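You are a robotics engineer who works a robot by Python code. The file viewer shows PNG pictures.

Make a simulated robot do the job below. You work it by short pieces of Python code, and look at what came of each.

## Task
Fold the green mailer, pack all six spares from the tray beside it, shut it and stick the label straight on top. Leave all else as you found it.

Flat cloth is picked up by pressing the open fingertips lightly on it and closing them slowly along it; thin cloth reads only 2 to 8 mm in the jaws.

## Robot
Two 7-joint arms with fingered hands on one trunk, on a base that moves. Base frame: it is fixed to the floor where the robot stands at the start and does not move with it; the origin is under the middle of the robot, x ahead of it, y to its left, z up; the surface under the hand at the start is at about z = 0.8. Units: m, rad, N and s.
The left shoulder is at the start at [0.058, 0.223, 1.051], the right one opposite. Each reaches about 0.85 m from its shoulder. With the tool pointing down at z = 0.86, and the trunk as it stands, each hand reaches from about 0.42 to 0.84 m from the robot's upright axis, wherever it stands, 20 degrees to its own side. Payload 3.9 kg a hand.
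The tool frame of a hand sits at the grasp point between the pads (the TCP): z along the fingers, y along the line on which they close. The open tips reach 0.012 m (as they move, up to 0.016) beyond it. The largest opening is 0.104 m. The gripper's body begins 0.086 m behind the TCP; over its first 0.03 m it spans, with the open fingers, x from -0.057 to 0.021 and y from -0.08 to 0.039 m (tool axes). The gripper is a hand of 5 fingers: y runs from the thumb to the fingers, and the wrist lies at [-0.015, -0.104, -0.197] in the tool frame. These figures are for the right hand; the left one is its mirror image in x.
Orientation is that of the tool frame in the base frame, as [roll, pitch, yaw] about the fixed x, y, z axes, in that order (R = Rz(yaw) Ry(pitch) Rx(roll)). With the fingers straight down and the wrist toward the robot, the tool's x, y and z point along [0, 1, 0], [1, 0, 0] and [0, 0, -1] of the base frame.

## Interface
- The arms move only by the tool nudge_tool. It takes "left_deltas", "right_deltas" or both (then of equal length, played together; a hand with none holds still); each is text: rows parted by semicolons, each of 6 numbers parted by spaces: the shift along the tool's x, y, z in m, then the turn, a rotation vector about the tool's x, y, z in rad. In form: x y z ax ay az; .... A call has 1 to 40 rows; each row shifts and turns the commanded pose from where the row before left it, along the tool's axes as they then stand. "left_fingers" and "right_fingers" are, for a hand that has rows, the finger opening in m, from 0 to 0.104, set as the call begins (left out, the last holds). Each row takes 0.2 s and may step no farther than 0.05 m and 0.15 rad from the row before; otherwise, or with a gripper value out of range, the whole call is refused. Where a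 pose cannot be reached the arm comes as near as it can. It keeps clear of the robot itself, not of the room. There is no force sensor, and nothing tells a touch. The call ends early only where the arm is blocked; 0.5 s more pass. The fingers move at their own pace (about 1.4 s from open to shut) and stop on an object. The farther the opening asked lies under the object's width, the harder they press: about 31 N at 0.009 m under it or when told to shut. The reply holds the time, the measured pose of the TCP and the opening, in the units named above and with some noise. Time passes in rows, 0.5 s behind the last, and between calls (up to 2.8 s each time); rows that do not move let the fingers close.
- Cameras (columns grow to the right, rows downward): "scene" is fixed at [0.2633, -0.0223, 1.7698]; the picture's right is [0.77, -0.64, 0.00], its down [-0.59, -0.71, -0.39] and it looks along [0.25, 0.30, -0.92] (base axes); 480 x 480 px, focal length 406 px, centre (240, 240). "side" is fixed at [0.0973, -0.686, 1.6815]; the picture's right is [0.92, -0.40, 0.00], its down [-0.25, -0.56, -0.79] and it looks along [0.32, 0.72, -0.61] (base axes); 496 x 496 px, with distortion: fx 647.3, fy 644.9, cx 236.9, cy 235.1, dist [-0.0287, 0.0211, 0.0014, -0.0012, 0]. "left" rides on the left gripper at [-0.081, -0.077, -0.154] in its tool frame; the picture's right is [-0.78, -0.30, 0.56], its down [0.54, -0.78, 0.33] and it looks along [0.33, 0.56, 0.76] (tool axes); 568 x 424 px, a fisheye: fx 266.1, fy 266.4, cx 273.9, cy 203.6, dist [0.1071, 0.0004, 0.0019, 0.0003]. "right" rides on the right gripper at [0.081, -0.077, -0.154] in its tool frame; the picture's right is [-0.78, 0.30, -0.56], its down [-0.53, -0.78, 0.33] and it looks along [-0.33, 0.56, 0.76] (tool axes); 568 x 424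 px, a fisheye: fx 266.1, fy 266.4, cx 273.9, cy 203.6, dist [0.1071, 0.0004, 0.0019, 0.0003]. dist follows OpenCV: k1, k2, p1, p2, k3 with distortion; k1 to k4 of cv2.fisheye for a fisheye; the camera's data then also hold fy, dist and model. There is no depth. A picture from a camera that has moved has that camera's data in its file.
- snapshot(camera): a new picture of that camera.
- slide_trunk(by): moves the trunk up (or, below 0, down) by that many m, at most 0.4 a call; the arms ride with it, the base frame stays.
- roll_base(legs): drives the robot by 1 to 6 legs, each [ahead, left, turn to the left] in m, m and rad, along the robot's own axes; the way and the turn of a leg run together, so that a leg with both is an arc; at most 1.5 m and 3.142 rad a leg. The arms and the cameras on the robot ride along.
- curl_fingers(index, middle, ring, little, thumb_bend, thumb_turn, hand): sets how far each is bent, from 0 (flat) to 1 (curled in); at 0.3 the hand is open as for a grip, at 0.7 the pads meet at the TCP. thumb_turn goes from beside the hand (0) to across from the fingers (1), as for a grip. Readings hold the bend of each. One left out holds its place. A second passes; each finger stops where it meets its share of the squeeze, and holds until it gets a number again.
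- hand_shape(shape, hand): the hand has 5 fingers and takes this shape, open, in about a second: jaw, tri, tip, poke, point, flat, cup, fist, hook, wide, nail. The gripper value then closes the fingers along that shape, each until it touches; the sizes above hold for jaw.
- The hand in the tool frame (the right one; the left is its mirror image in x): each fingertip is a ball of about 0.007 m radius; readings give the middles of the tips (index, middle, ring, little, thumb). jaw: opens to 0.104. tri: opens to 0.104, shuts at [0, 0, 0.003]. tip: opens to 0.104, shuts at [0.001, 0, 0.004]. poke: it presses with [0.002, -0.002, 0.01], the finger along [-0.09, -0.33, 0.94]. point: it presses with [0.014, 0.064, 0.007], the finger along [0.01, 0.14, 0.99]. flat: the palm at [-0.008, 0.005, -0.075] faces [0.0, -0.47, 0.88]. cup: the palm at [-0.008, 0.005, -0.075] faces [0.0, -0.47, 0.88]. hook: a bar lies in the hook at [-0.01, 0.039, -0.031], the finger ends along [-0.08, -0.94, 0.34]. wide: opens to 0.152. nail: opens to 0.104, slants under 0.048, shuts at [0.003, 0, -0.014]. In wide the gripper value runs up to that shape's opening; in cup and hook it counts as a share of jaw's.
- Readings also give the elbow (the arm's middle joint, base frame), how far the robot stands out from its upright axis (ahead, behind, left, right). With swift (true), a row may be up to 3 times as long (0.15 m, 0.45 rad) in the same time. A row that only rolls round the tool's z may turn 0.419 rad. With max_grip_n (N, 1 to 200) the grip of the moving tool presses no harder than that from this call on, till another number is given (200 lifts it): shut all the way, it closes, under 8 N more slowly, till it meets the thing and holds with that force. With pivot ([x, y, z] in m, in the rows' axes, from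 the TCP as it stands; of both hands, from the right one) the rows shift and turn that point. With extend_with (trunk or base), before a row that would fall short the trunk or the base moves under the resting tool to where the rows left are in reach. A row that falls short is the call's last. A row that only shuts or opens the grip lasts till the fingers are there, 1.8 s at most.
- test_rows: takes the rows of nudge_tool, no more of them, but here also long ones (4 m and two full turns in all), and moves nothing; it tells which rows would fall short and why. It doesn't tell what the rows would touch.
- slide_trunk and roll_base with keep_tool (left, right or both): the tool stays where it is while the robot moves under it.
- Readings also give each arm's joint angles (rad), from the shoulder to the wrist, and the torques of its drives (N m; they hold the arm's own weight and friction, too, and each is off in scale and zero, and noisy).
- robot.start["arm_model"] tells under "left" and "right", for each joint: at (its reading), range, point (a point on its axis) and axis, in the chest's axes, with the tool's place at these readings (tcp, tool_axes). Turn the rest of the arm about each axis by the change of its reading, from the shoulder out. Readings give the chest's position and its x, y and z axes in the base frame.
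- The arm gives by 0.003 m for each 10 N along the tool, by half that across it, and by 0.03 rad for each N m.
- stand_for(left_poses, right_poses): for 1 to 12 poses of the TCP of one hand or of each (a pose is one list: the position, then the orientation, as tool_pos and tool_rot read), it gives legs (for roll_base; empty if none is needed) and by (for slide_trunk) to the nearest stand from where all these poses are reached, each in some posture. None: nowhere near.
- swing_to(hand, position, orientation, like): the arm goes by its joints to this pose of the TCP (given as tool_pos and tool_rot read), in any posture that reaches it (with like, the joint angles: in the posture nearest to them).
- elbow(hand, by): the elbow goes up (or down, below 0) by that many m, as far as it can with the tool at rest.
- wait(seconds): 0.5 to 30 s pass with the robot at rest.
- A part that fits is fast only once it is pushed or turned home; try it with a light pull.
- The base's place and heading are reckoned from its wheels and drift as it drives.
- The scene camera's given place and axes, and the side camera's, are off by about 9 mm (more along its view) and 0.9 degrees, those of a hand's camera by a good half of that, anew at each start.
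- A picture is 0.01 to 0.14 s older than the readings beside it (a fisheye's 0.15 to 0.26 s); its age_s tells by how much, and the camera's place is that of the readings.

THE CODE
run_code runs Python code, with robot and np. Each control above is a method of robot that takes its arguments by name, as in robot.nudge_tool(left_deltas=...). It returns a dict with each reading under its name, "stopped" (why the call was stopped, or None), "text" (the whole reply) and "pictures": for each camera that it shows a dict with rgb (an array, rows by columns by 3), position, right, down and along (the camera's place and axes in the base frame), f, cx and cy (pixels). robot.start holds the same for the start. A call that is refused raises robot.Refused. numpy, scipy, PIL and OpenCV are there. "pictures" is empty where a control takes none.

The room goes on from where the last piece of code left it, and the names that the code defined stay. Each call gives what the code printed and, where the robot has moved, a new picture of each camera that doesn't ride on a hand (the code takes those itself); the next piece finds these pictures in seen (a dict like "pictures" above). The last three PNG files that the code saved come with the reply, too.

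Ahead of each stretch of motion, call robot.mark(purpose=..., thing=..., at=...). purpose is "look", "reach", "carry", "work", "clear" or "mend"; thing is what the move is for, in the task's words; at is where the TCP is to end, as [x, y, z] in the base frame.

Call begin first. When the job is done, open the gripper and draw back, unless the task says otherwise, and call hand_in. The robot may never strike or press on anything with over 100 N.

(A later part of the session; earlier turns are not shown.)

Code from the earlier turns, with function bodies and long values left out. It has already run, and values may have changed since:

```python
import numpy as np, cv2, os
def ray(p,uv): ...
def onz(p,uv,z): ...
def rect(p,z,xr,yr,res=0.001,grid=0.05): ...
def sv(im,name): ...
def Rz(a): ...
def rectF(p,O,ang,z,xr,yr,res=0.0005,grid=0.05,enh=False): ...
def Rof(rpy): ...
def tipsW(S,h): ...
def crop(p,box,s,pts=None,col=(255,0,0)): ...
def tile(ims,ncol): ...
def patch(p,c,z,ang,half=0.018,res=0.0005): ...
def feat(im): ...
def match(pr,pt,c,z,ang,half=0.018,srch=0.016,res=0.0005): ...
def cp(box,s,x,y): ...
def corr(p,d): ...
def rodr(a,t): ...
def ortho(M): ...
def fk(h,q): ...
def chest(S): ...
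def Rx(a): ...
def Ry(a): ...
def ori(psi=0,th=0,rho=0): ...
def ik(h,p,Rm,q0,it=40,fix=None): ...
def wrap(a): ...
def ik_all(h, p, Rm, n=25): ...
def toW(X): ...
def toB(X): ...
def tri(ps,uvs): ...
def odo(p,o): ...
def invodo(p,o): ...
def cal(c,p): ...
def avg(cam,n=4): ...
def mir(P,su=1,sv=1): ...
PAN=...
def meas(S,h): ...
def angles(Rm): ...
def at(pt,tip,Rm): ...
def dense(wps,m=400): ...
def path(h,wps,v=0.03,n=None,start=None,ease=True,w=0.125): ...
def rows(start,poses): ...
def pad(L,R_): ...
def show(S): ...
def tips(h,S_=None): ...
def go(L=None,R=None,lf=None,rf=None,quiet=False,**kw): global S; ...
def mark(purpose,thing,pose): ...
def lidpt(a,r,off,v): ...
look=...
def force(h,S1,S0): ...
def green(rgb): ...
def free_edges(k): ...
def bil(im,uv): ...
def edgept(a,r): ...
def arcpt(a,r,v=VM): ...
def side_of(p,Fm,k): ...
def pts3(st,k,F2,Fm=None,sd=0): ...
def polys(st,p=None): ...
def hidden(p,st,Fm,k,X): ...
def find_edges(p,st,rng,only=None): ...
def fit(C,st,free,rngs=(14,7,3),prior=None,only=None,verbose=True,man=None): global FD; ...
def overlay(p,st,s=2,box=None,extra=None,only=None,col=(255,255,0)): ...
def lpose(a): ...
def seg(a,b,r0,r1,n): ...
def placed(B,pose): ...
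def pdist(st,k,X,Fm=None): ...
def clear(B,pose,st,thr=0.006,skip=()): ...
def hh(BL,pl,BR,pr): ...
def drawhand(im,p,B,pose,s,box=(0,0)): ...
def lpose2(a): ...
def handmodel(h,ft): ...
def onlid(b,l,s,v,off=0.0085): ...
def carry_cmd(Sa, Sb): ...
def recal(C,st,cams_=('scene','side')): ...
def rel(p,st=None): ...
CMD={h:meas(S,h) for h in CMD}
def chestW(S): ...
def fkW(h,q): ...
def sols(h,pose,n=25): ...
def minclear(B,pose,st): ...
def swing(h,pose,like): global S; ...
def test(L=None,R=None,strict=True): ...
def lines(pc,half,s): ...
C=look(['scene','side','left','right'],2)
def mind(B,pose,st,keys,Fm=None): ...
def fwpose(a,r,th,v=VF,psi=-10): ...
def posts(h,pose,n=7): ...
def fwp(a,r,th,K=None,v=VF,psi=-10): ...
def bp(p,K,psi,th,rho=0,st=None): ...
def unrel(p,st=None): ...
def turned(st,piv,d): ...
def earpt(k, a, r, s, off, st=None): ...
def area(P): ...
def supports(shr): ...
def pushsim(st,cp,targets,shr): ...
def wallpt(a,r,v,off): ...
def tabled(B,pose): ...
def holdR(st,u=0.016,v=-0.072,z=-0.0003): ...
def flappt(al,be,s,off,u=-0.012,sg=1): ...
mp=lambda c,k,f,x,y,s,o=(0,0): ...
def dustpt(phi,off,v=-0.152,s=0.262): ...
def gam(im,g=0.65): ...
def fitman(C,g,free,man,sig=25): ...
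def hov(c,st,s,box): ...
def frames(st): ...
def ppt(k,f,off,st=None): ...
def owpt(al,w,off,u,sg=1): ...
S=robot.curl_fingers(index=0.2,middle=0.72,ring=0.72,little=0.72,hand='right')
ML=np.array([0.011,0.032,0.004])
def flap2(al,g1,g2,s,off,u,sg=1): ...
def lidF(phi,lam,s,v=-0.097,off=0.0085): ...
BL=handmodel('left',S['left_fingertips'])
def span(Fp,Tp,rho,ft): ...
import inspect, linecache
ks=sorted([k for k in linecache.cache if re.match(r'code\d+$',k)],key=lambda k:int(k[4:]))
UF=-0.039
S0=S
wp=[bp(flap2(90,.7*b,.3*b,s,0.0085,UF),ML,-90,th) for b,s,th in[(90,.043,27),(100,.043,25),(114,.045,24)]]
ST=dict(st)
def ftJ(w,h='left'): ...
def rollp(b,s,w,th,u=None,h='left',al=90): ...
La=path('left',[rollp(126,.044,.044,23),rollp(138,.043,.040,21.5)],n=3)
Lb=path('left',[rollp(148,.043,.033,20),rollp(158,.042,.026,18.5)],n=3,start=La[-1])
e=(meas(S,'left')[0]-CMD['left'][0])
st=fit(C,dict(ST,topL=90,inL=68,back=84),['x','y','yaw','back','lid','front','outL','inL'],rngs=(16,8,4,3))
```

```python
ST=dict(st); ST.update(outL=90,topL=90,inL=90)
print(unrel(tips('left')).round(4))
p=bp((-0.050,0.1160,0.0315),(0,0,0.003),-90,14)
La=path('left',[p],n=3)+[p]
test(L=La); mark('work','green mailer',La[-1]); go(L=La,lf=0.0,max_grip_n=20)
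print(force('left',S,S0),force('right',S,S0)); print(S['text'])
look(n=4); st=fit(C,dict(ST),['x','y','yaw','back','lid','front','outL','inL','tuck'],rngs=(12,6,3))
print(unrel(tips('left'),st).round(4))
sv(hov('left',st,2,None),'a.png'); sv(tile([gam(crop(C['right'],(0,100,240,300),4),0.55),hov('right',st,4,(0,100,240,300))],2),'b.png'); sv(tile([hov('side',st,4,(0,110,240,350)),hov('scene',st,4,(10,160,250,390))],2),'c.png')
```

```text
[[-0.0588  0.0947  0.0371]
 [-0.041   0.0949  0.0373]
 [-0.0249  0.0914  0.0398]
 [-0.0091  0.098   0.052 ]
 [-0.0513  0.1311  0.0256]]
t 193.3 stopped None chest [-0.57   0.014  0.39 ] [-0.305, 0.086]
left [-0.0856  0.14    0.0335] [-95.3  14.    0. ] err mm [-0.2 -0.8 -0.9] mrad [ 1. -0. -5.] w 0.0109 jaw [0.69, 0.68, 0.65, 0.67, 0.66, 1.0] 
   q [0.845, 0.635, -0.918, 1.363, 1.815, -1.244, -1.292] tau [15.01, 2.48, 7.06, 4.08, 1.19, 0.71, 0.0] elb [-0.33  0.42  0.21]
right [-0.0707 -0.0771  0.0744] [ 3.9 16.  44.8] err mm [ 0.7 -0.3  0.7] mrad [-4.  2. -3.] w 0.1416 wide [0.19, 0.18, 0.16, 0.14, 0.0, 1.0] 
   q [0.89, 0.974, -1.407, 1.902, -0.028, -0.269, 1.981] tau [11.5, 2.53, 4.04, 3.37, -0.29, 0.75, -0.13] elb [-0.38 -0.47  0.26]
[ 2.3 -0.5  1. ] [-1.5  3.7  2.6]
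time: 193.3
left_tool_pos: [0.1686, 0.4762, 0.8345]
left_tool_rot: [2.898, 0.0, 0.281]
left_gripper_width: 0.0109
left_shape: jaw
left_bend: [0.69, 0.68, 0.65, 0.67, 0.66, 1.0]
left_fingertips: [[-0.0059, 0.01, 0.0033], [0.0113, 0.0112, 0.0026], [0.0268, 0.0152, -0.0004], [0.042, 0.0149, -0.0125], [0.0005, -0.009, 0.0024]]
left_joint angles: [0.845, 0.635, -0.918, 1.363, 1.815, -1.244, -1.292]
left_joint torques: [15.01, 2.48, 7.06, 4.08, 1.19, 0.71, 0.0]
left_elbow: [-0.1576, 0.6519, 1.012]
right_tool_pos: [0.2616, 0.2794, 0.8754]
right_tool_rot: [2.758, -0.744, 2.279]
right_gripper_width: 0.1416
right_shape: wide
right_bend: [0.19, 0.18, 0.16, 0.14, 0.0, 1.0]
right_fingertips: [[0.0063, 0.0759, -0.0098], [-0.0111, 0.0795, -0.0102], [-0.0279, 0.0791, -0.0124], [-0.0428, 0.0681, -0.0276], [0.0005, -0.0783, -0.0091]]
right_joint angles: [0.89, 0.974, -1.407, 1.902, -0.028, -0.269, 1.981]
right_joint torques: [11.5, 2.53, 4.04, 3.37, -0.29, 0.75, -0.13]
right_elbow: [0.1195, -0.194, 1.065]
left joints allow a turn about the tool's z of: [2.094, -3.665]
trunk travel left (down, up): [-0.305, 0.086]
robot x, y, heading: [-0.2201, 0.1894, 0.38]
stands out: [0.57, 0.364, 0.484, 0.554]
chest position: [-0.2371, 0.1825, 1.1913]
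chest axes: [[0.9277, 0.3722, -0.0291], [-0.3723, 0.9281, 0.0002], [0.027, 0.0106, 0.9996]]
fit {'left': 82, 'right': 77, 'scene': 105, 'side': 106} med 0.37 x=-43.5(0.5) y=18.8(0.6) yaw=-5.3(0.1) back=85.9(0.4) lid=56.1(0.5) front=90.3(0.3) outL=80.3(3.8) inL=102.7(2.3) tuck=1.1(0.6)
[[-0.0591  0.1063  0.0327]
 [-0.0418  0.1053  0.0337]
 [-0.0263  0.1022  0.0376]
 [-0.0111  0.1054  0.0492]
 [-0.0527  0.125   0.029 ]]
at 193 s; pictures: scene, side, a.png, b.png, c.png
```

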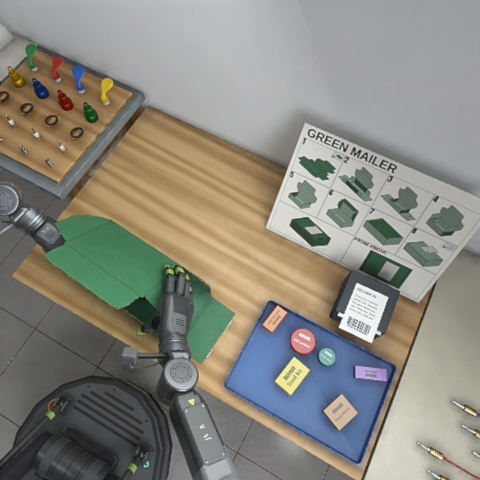

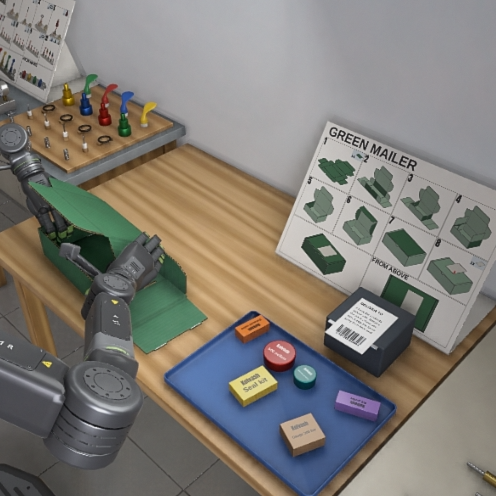

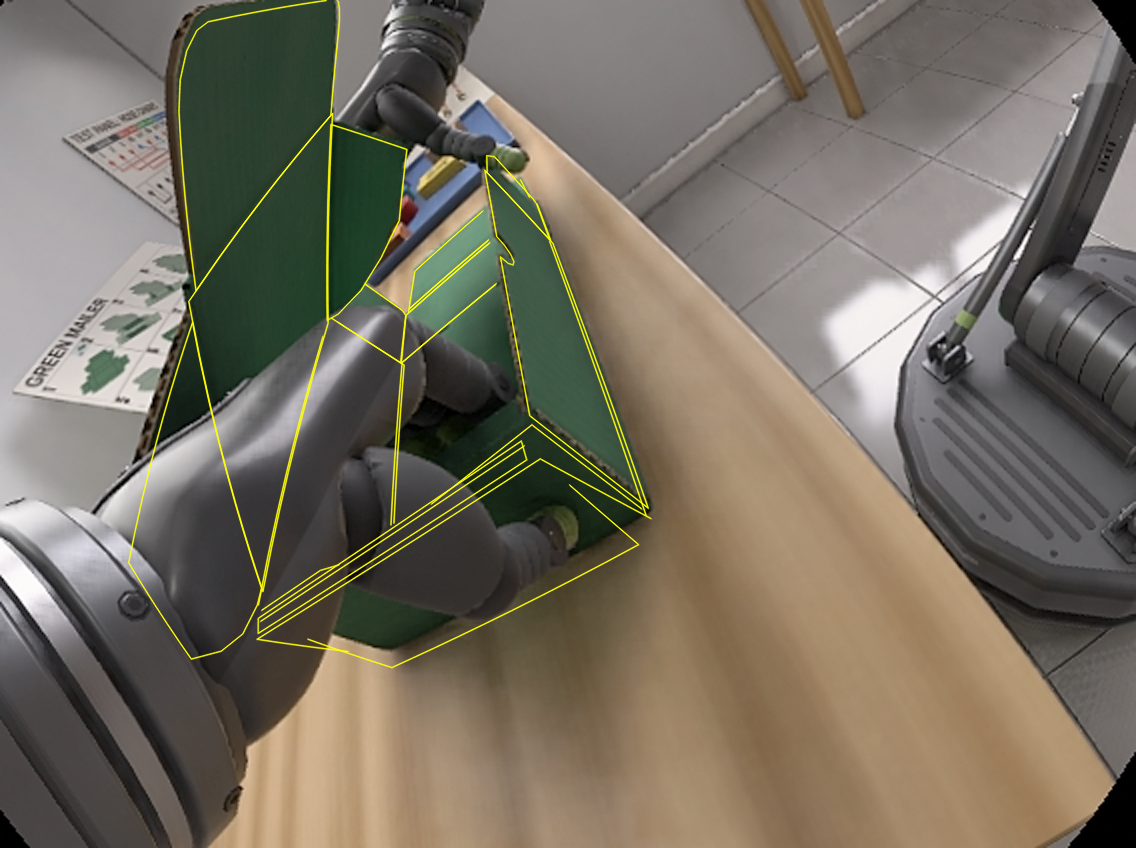

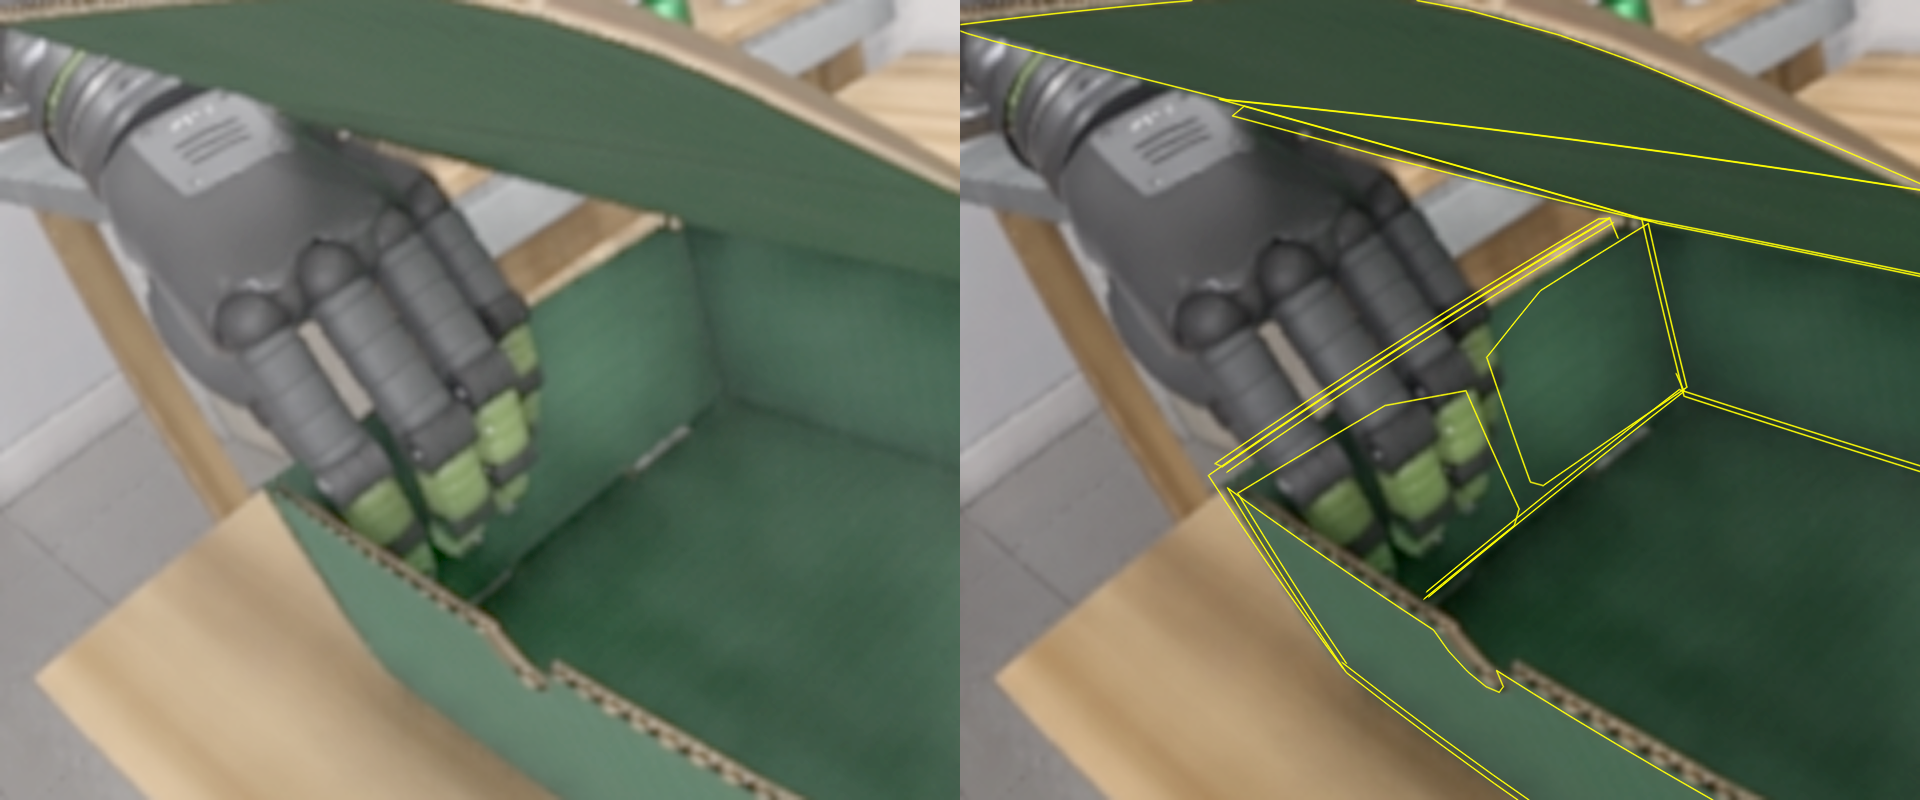

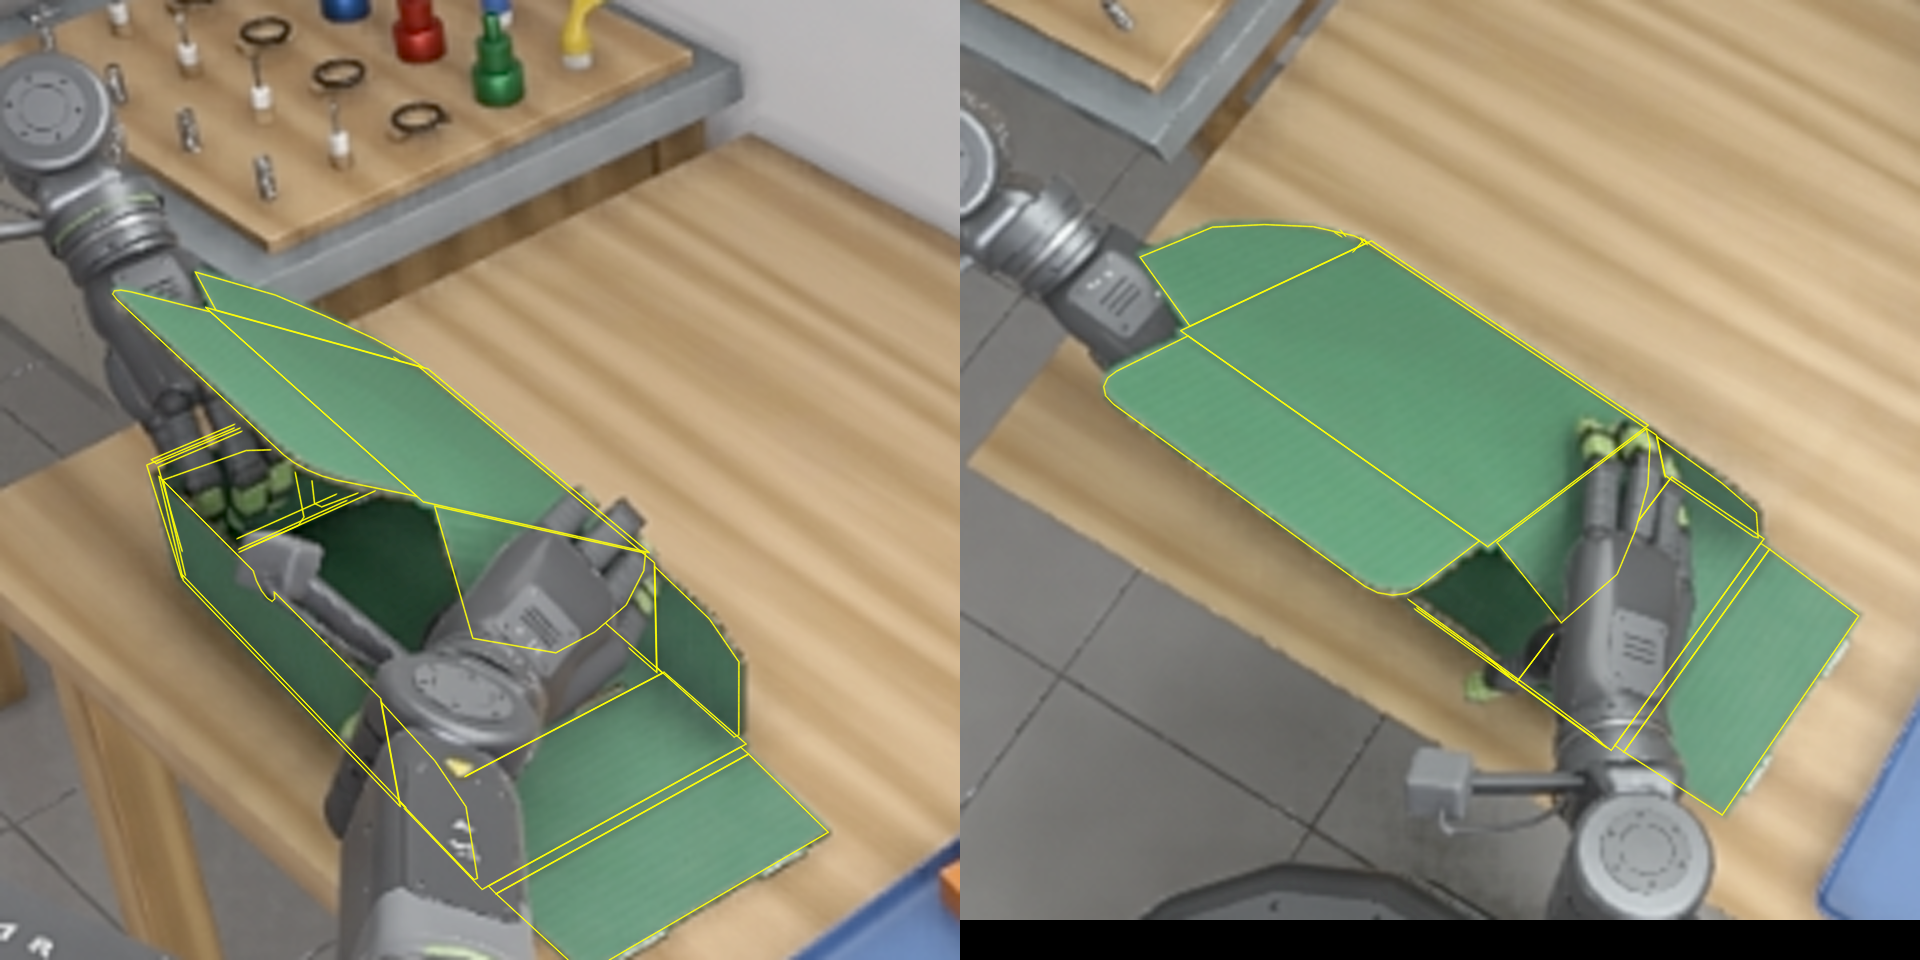

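```python
g=dict(st,outL=90,topL=90,inL=90,rol=1.0,z=0.0008)
s1=fit(C,g,['x','y','yaw','z','rol','pit','back','lid','front','tuck'],rngs=(14,8,4,3),prior={'rol':3,'pit':3,'z':0.005})
C8={'right':cal('right',avg('right',10))}
sv(tile([gam(crop(C8['right'],(100,180,200,270),10),0.5),gam(overlay(C8['right'],s1,10,(100,180,200,270)),0.5)],2),'b.png')
sv(tile([gam(crop(C['left'],(150,180,350,350),5),0.5),hov('left',s1,5,(150,180,350,350))],2),'a.png')
print(unrel(tips('left'),s1).round(4))
```

```text
fit {'left': 86, 'right': 75, 'scene': 105, 'side': 97} med 0.35 x=-43.7(0.5) y=19.1(0.6) yaw=-5.2(0.1) z=-0.8(0.6) rol=0.3(0.1) pit=-0.4(0.3) back=85.3(0.4) lid=56.8(0.5) front=90.9(0.5) tuck=-0.4(0.6)
[[-0.0585  0.1062  0.0327]
 [-0.0413  0.1052  0.0337]
 [-0.0258  0.102   0.0376]
 [-0.0106  0.1052  0.0492]
 [-0.0521  0.1248  0.029 ]]
at 193 s; pictures: b.png, a.png
```

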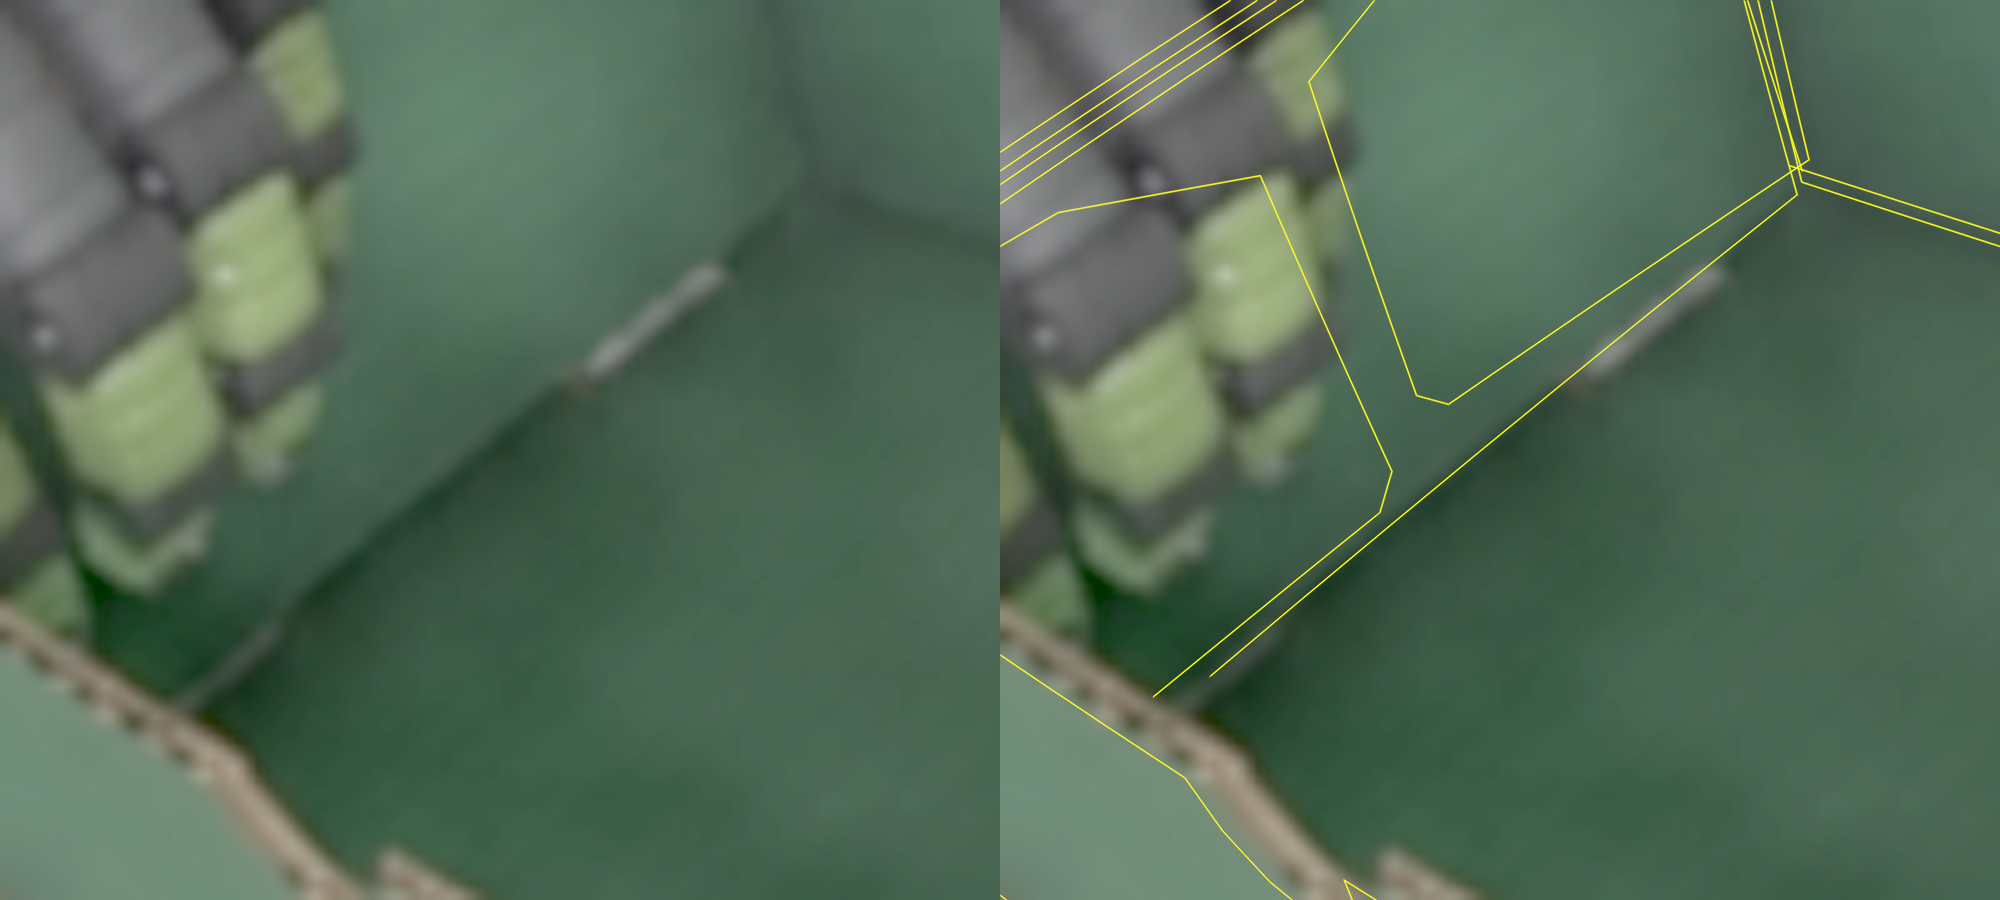

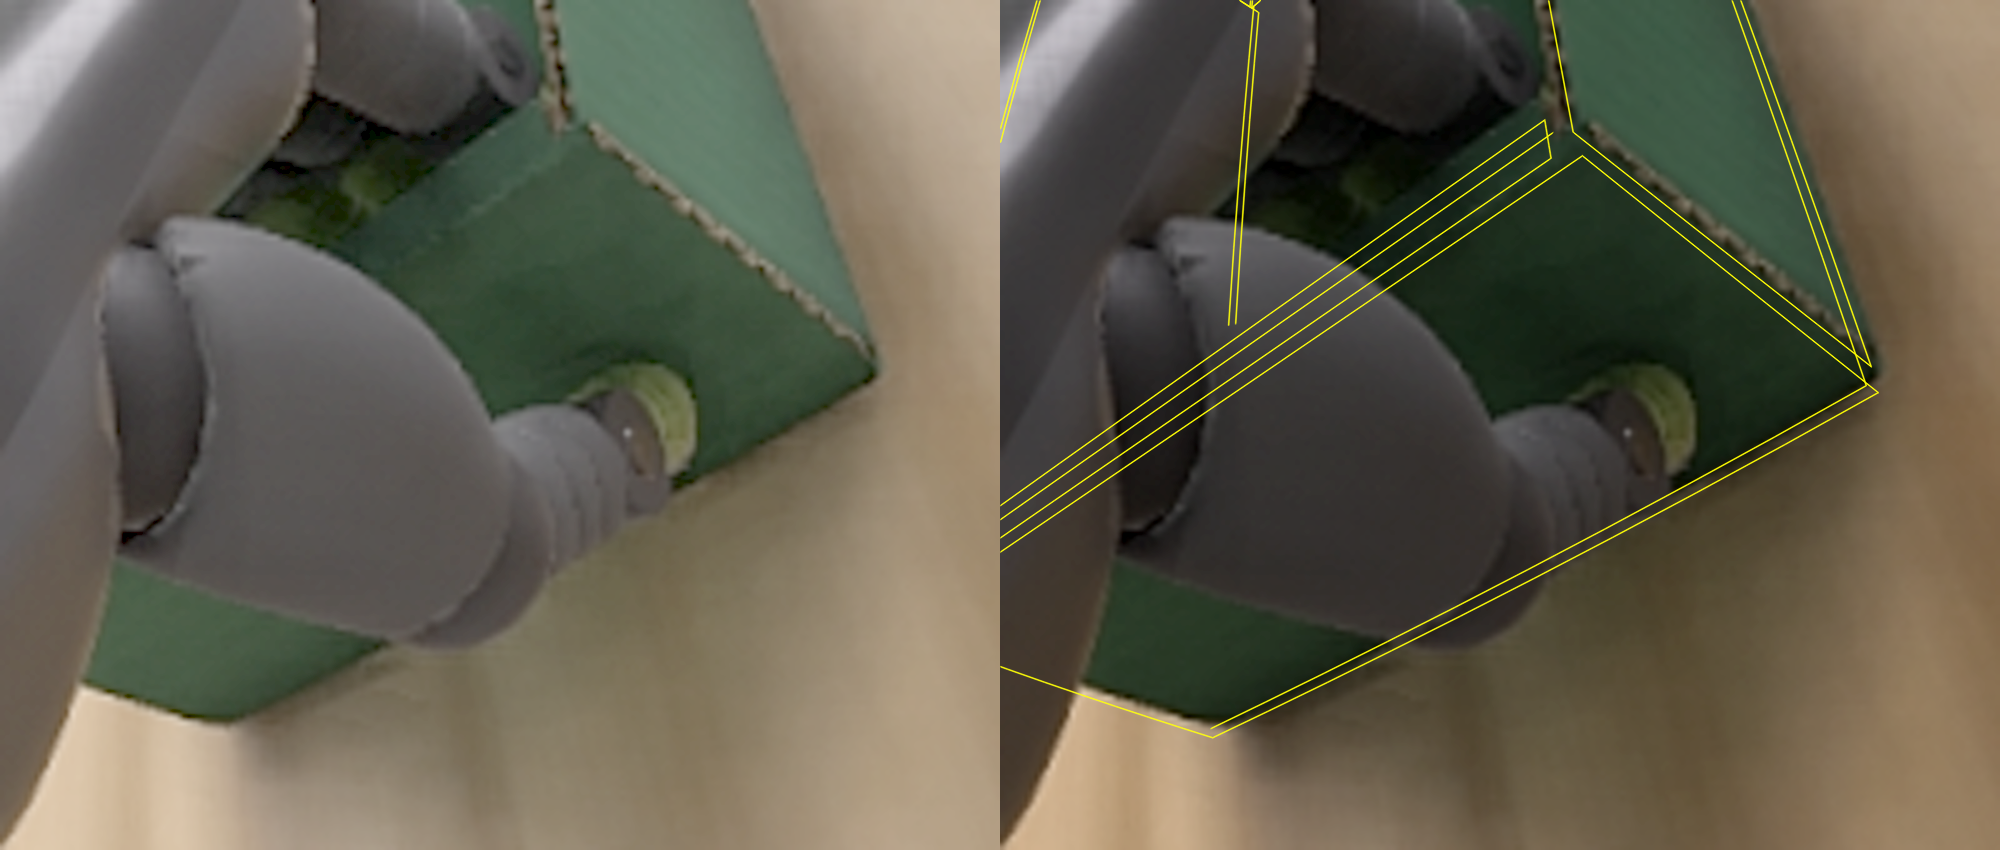

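```python
st=s1; ST=dict(st,rol=0,pit=0,z=-0.0012)
ft=np.array(S['left_fingertips']); p0=CMD['left']; th0=p0[0]+p0[1]@ft[4]
psi0=angles(p0[1])[0]
p1=at(th0+[0,0.0005,-0.007],ft[4],ori(psi0,8,0))
La=path('left',[p1],n=4)+[p1]
Sb=S; test(L=La); mark('work','green mailer',p1); go(L=La,max_grip_n=25,lf=0.0)
print(force('left',S,Sb),force('right',S,Sb))
Cp=dict(C); look(n=6); s1=fit(C,dict(ST),['x','y','yaw','z','rol','pit','back','lid','front','tuck'],rngs=(14,8,4,3),prior={'rol':3,'pit':3,'z':0.005})
sv(tile([gam(crop(C8['right'],(100,180,200,270),10),0.5),gam(crop(C['right'],(100,180,200,270),10),0.5)],2),'b.png')
sv(tile([gam(crop(C['left'],(150,180,350,350),5),0.5),hov('left',s1,5,(150,180,350,350))],2),'a.png')
print(unrel(tips('left'),s1).round(4))
```

```text
t 194.8 stopped None chest [-0.572  0.015  0.39 ] [-0.305, 0.086]
left [-0.0853  0.1382  0.0324] [-95.1   8.3   0.5] err mm [ 0.1 -2.7  5.9] mrad [-7. -7. -1.] w 0.0087 jaw [0.7, 0.69, 0.67, 0.68, 0.67, 1.0] 
   q [0.88, 0.635, -0.965, 1.407, 1.723, -1.237, -1.203] tau [11.78, 3.71, 4.24, 2.29, -0.31, 0.45, -0.1] elb [-0.32  0.42  0.22]
right [-0.0711 -0.077   0.0748] [ 3.8 16.1 44.8] err mm [ 0.3 -0.1  1.1] mrad [-3. -1. -6.] w 0.1416 wide [0.19, 0.18, 0.17, 0.14, 0.0, 1.0] 
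   q [0.888, 0.972, -1.405, 1.901, -0.03, -0.267, 1.981] tau [11.08, 3.88, 3.81, 3.7, -0.27, 0.68, -0.09] elb [-0.38 -0.47  0.26]
[ 1.1  1.2 -9. ] [-3.1 -3.3  1.4]
fit {'left': 83, 'right': 82, 'scene': 109, 'side': 101} med 0.37 x=-43.7(0.5) y=19.7(0.6) yaw=-5.1(0.1) z=-0.8(0.6) rol=0.3(0.1) pit=-0.4(0.3) back=85.3(0.4) lid=55.1(0.5) front=90.9(0.5) tuck=-0.6(0.6)
[[-0.0581  0.1051  0.0306]
 [-0.042   0.1047  0.031 ]
 [-0.0249  0.1015  0.0356]
 [-0.0093  0.1055  0.0469]
 [-0.0515  0.123   0.0287]]
at 195 s; pictures: scene, side, b.png, a.png
```

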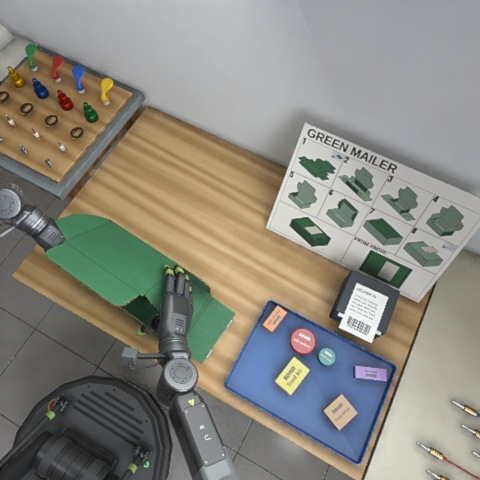

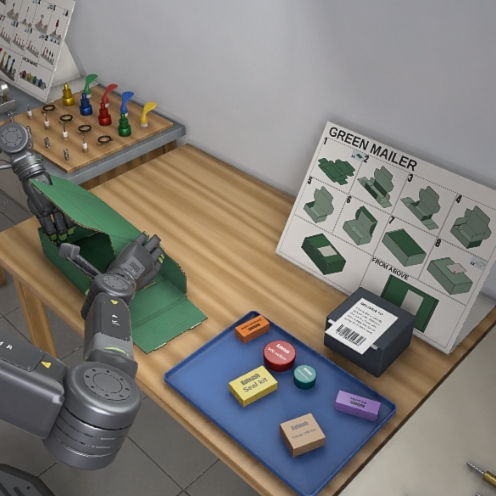

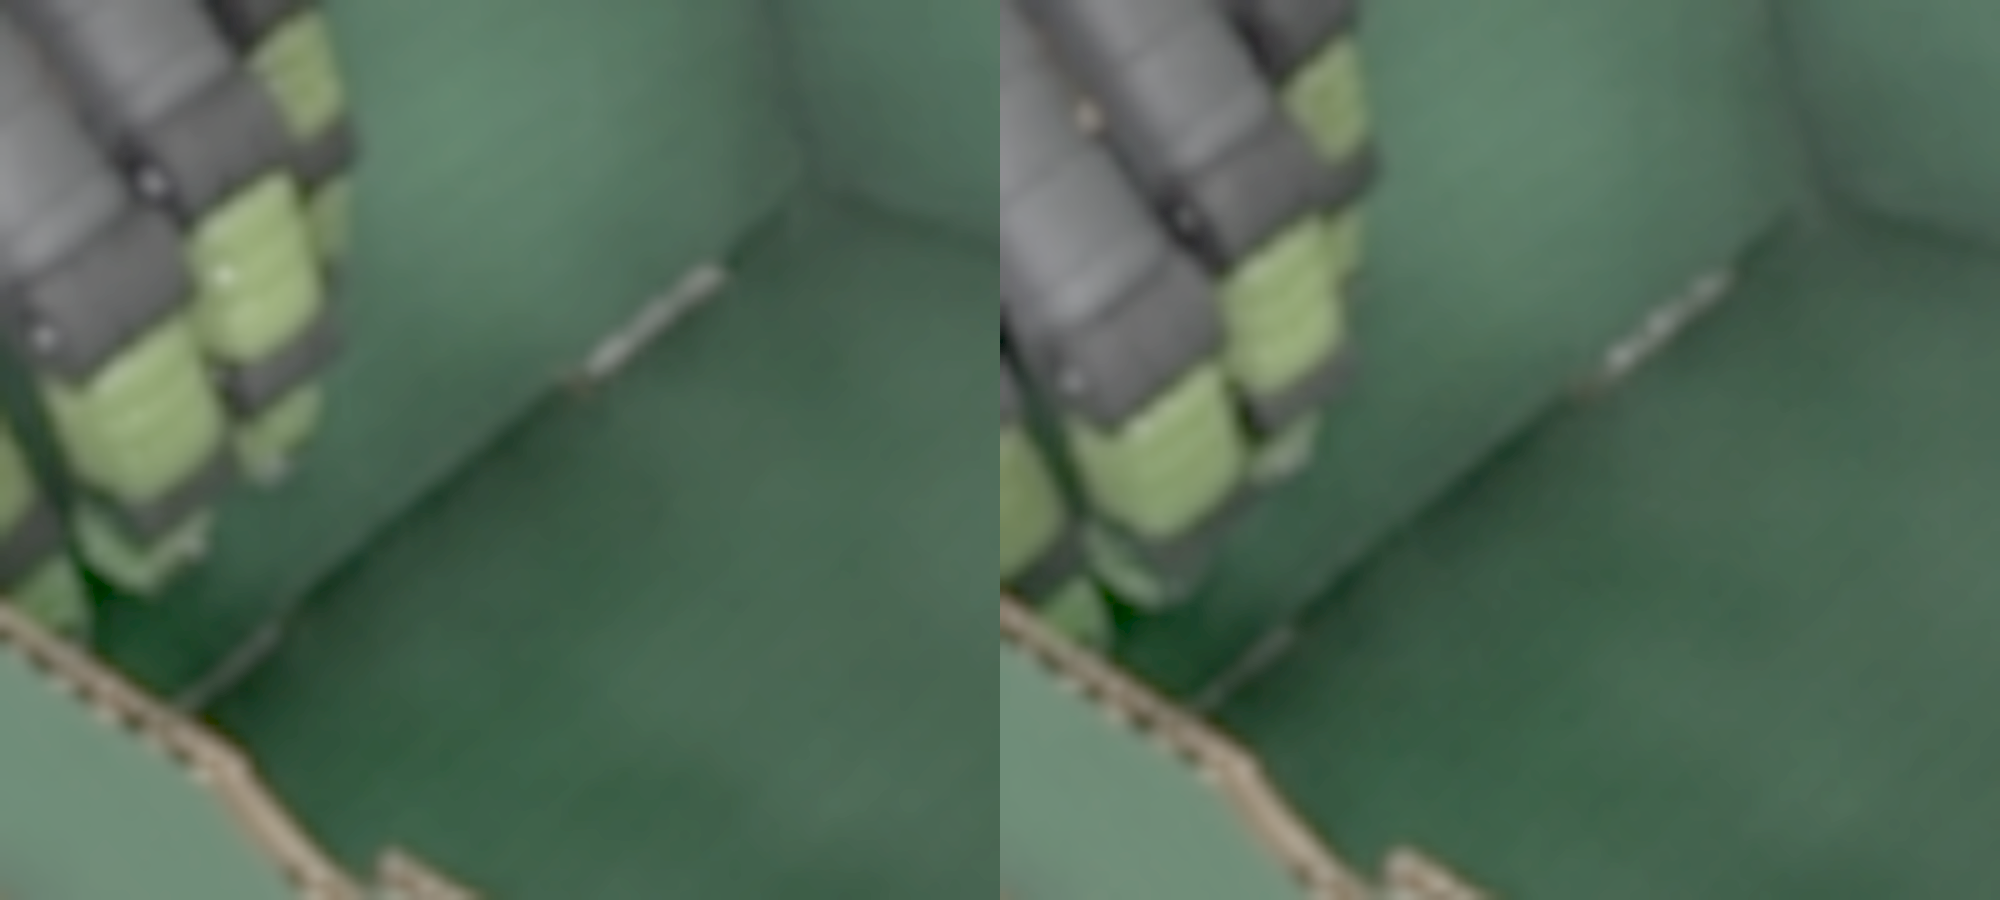

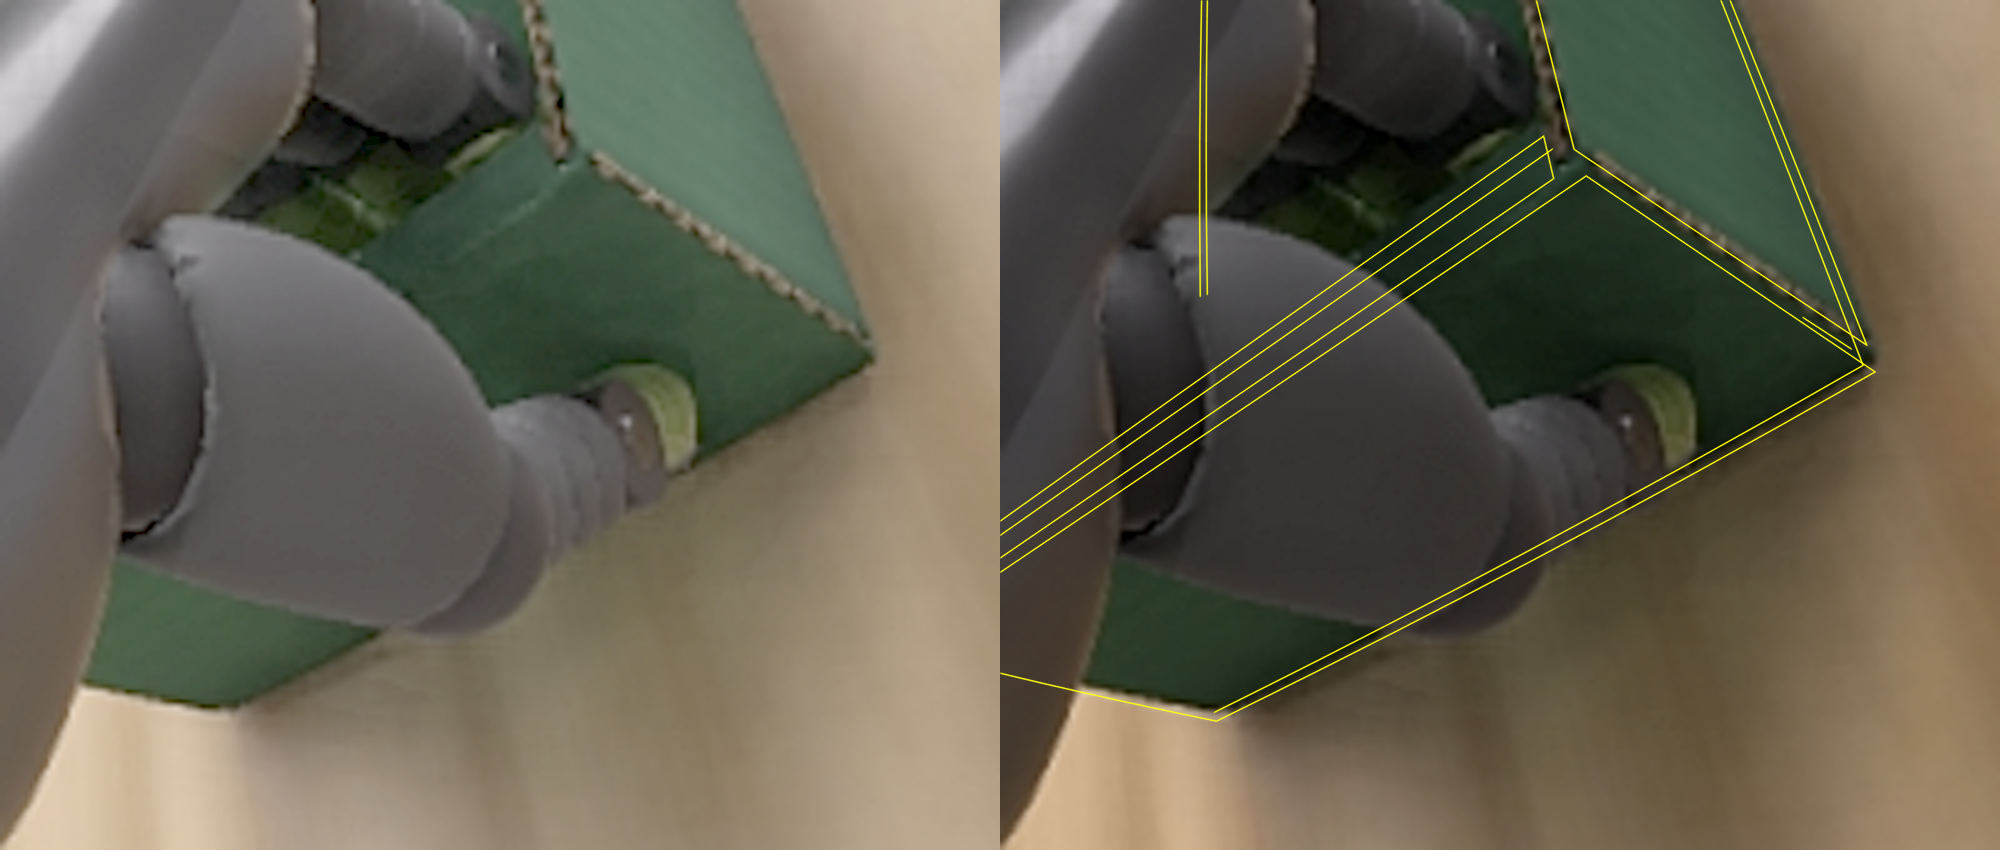

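```python
st=s1; ST=dict(st,rol=0,pit=0,z=-0.0012,tuck=0)
for k in('duR','feR','beR','outR','inR','tuck','lid'): print(k,np.round(np.array(PAN[k][3]),4).tolist())
for du in(48,30,15):
  for lam in(85,75,65,55,45):
    s2=dict(ST,lid=lam-ST['back'],duR=du); Fm=frames(s2); P=np.array(PAN['duR'][3]); Q=np.vstack([np.linspace(P[i],P[(i+1)%len(P)],20) for i in range(len(P))])
    X=unrel(np.c_[Q,0*Q[:,0]]@Fm['duR'][0].T+Fm['duR'][1]); m=np.hypot(X[:,1]+0.115,X[:,2]-0.0715)<0.08
    print(du,lam,X[m,0].min().round(4),end=' | ')
  print()
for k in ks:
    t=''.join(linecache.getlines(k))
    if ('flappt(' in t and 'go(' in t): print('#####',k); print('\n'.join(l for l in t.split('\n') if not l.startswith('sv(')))
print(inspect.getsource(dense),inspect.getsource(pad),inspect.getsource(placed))
```

```text
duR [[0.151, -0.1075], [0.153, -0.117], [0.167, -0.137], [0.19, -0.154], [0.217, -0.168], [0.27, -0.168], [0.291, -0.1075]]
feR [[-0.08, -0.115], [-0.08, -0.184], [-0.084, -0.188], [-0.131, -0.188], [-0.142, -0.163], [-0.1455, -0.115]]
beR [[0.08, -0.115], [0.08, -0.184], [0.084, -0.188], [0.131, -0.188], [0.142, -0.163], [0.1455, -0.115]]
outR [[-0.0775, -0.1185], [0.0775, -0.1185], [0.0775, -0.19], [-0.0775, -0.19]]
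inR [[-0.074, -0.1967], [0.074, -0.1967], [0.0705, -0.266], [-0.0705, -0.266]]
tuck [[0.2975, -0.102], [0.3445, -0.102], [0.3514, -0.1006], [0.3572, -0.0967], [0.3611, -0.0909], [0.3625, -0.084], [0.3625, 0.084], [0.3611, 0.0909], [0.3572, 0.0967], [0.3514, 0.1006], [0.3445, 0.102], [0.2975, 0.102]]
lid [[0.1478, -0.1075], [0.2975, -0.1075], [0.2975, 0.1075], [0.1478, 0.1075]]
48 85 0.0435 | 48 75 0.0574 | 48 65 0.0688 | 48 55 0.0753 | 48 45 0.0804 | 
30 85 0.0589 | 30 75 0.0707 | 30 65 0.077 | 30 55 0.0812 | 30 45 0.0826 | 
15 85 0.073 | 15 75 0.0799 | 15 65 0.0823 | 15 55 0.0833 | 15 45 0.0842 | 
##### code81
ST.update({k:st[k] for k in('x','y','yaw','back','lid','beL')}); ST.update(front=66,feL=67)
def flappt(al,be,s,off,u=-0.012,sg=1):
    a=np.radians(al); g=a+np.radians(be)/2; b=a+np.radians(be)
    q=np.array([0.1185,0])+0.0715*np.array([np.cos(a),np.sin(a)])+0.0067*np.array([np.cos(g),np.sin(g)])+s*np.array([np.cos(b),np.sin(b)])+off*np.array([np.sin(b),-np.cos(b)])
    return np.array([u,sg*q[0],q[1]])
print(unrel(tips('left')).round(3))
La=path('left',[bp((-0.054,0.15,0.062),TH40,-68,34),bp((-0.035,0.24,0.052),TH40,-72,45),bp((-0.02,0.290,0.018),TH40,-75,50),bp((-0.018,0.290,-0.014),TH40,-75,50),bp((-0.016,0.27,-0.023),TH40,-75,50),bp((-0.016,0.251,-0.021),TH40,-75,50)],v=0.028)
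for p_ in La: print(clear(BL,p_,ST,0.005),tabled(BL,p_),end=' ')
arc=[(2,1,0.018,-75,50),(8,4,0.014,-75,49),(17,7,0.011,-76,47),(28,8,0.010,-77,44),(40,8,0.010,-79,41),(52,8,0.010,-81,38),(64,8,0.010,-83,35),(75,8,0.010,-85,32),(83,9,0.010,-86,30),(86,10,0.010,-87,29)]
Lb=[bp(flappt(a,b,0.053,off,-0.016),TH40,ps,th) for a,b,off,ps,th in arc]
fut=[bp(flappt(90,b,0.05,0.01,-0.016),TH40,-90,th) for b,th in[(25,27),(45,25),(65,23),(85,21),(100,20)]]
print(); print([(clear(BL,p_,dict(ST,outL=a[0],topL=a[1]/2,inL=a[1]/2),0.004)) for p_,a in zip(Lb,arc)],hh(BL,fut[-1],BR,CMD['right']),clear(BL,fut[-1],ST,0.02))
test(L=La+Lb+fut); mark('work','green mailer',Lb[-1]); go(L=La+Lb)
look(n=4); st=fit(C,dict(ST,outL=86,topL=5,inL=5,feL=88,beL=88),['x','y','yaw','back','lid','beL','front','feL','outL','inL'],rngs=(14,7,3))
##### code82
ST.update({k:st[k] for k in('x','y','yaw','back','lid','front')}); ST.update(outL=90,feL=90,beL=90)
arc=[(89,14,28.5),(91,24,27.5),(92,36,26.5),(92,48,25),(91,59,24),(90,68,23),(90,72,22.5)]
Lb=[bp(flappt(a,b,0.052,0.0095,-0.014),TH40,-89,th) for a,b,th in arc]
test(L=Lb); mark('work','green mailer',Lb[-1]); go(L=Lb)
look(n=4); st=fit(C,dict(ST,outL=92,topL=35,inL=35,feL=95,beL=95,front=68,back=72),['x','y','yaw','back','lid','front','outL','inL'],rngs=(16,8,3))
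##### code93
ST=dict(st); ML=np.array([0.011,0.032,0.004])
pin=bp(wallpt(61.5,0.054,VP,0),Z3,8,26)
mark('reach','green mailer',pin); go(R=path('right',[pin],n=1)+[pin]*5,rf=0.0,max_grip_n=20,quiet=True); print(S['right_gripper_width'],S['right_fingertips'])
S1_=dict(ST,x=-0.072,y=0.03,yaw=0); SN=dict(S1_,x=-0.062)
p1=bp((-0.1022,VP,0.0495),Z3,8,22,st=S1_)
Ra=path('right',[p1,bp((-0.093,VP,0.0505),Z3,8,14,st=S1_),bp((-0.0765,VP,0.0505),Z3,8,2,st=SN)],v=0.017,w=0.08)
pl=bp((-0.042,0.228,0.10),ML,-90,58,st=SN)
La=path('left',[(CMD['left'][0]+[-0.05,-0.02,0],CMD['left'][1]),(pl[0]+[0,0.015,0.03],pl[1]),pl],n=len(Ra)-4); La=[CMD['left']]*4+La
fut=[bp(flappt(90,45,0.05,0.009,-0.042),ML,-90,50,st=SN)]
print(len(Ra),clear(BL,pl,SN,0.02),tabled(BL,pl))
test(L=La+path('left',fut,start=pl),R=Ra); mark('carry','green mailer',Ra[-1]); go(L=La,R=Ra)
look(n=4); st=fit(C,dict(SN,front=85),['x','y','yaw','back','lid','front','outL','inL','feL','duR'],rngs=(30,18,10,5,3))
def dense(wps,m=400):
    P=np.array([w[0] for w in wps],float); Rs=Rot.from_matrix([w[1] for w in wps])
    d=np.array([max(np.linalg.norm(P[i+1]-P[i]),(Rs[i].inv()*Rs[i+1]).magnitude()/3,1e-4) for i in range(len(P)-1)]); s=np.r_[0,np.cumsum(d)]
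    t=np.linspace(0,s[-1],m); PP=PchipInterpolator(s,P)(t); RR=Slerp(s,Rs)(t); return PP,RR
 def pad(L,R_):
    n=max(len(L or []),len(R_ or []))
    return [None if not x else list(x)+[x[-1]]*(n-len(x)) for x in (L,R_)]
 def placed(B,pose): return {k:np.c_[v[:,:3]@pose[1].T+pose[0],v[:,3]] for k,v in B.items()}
at 195 s; pictures: none, as the robot has not moved
```

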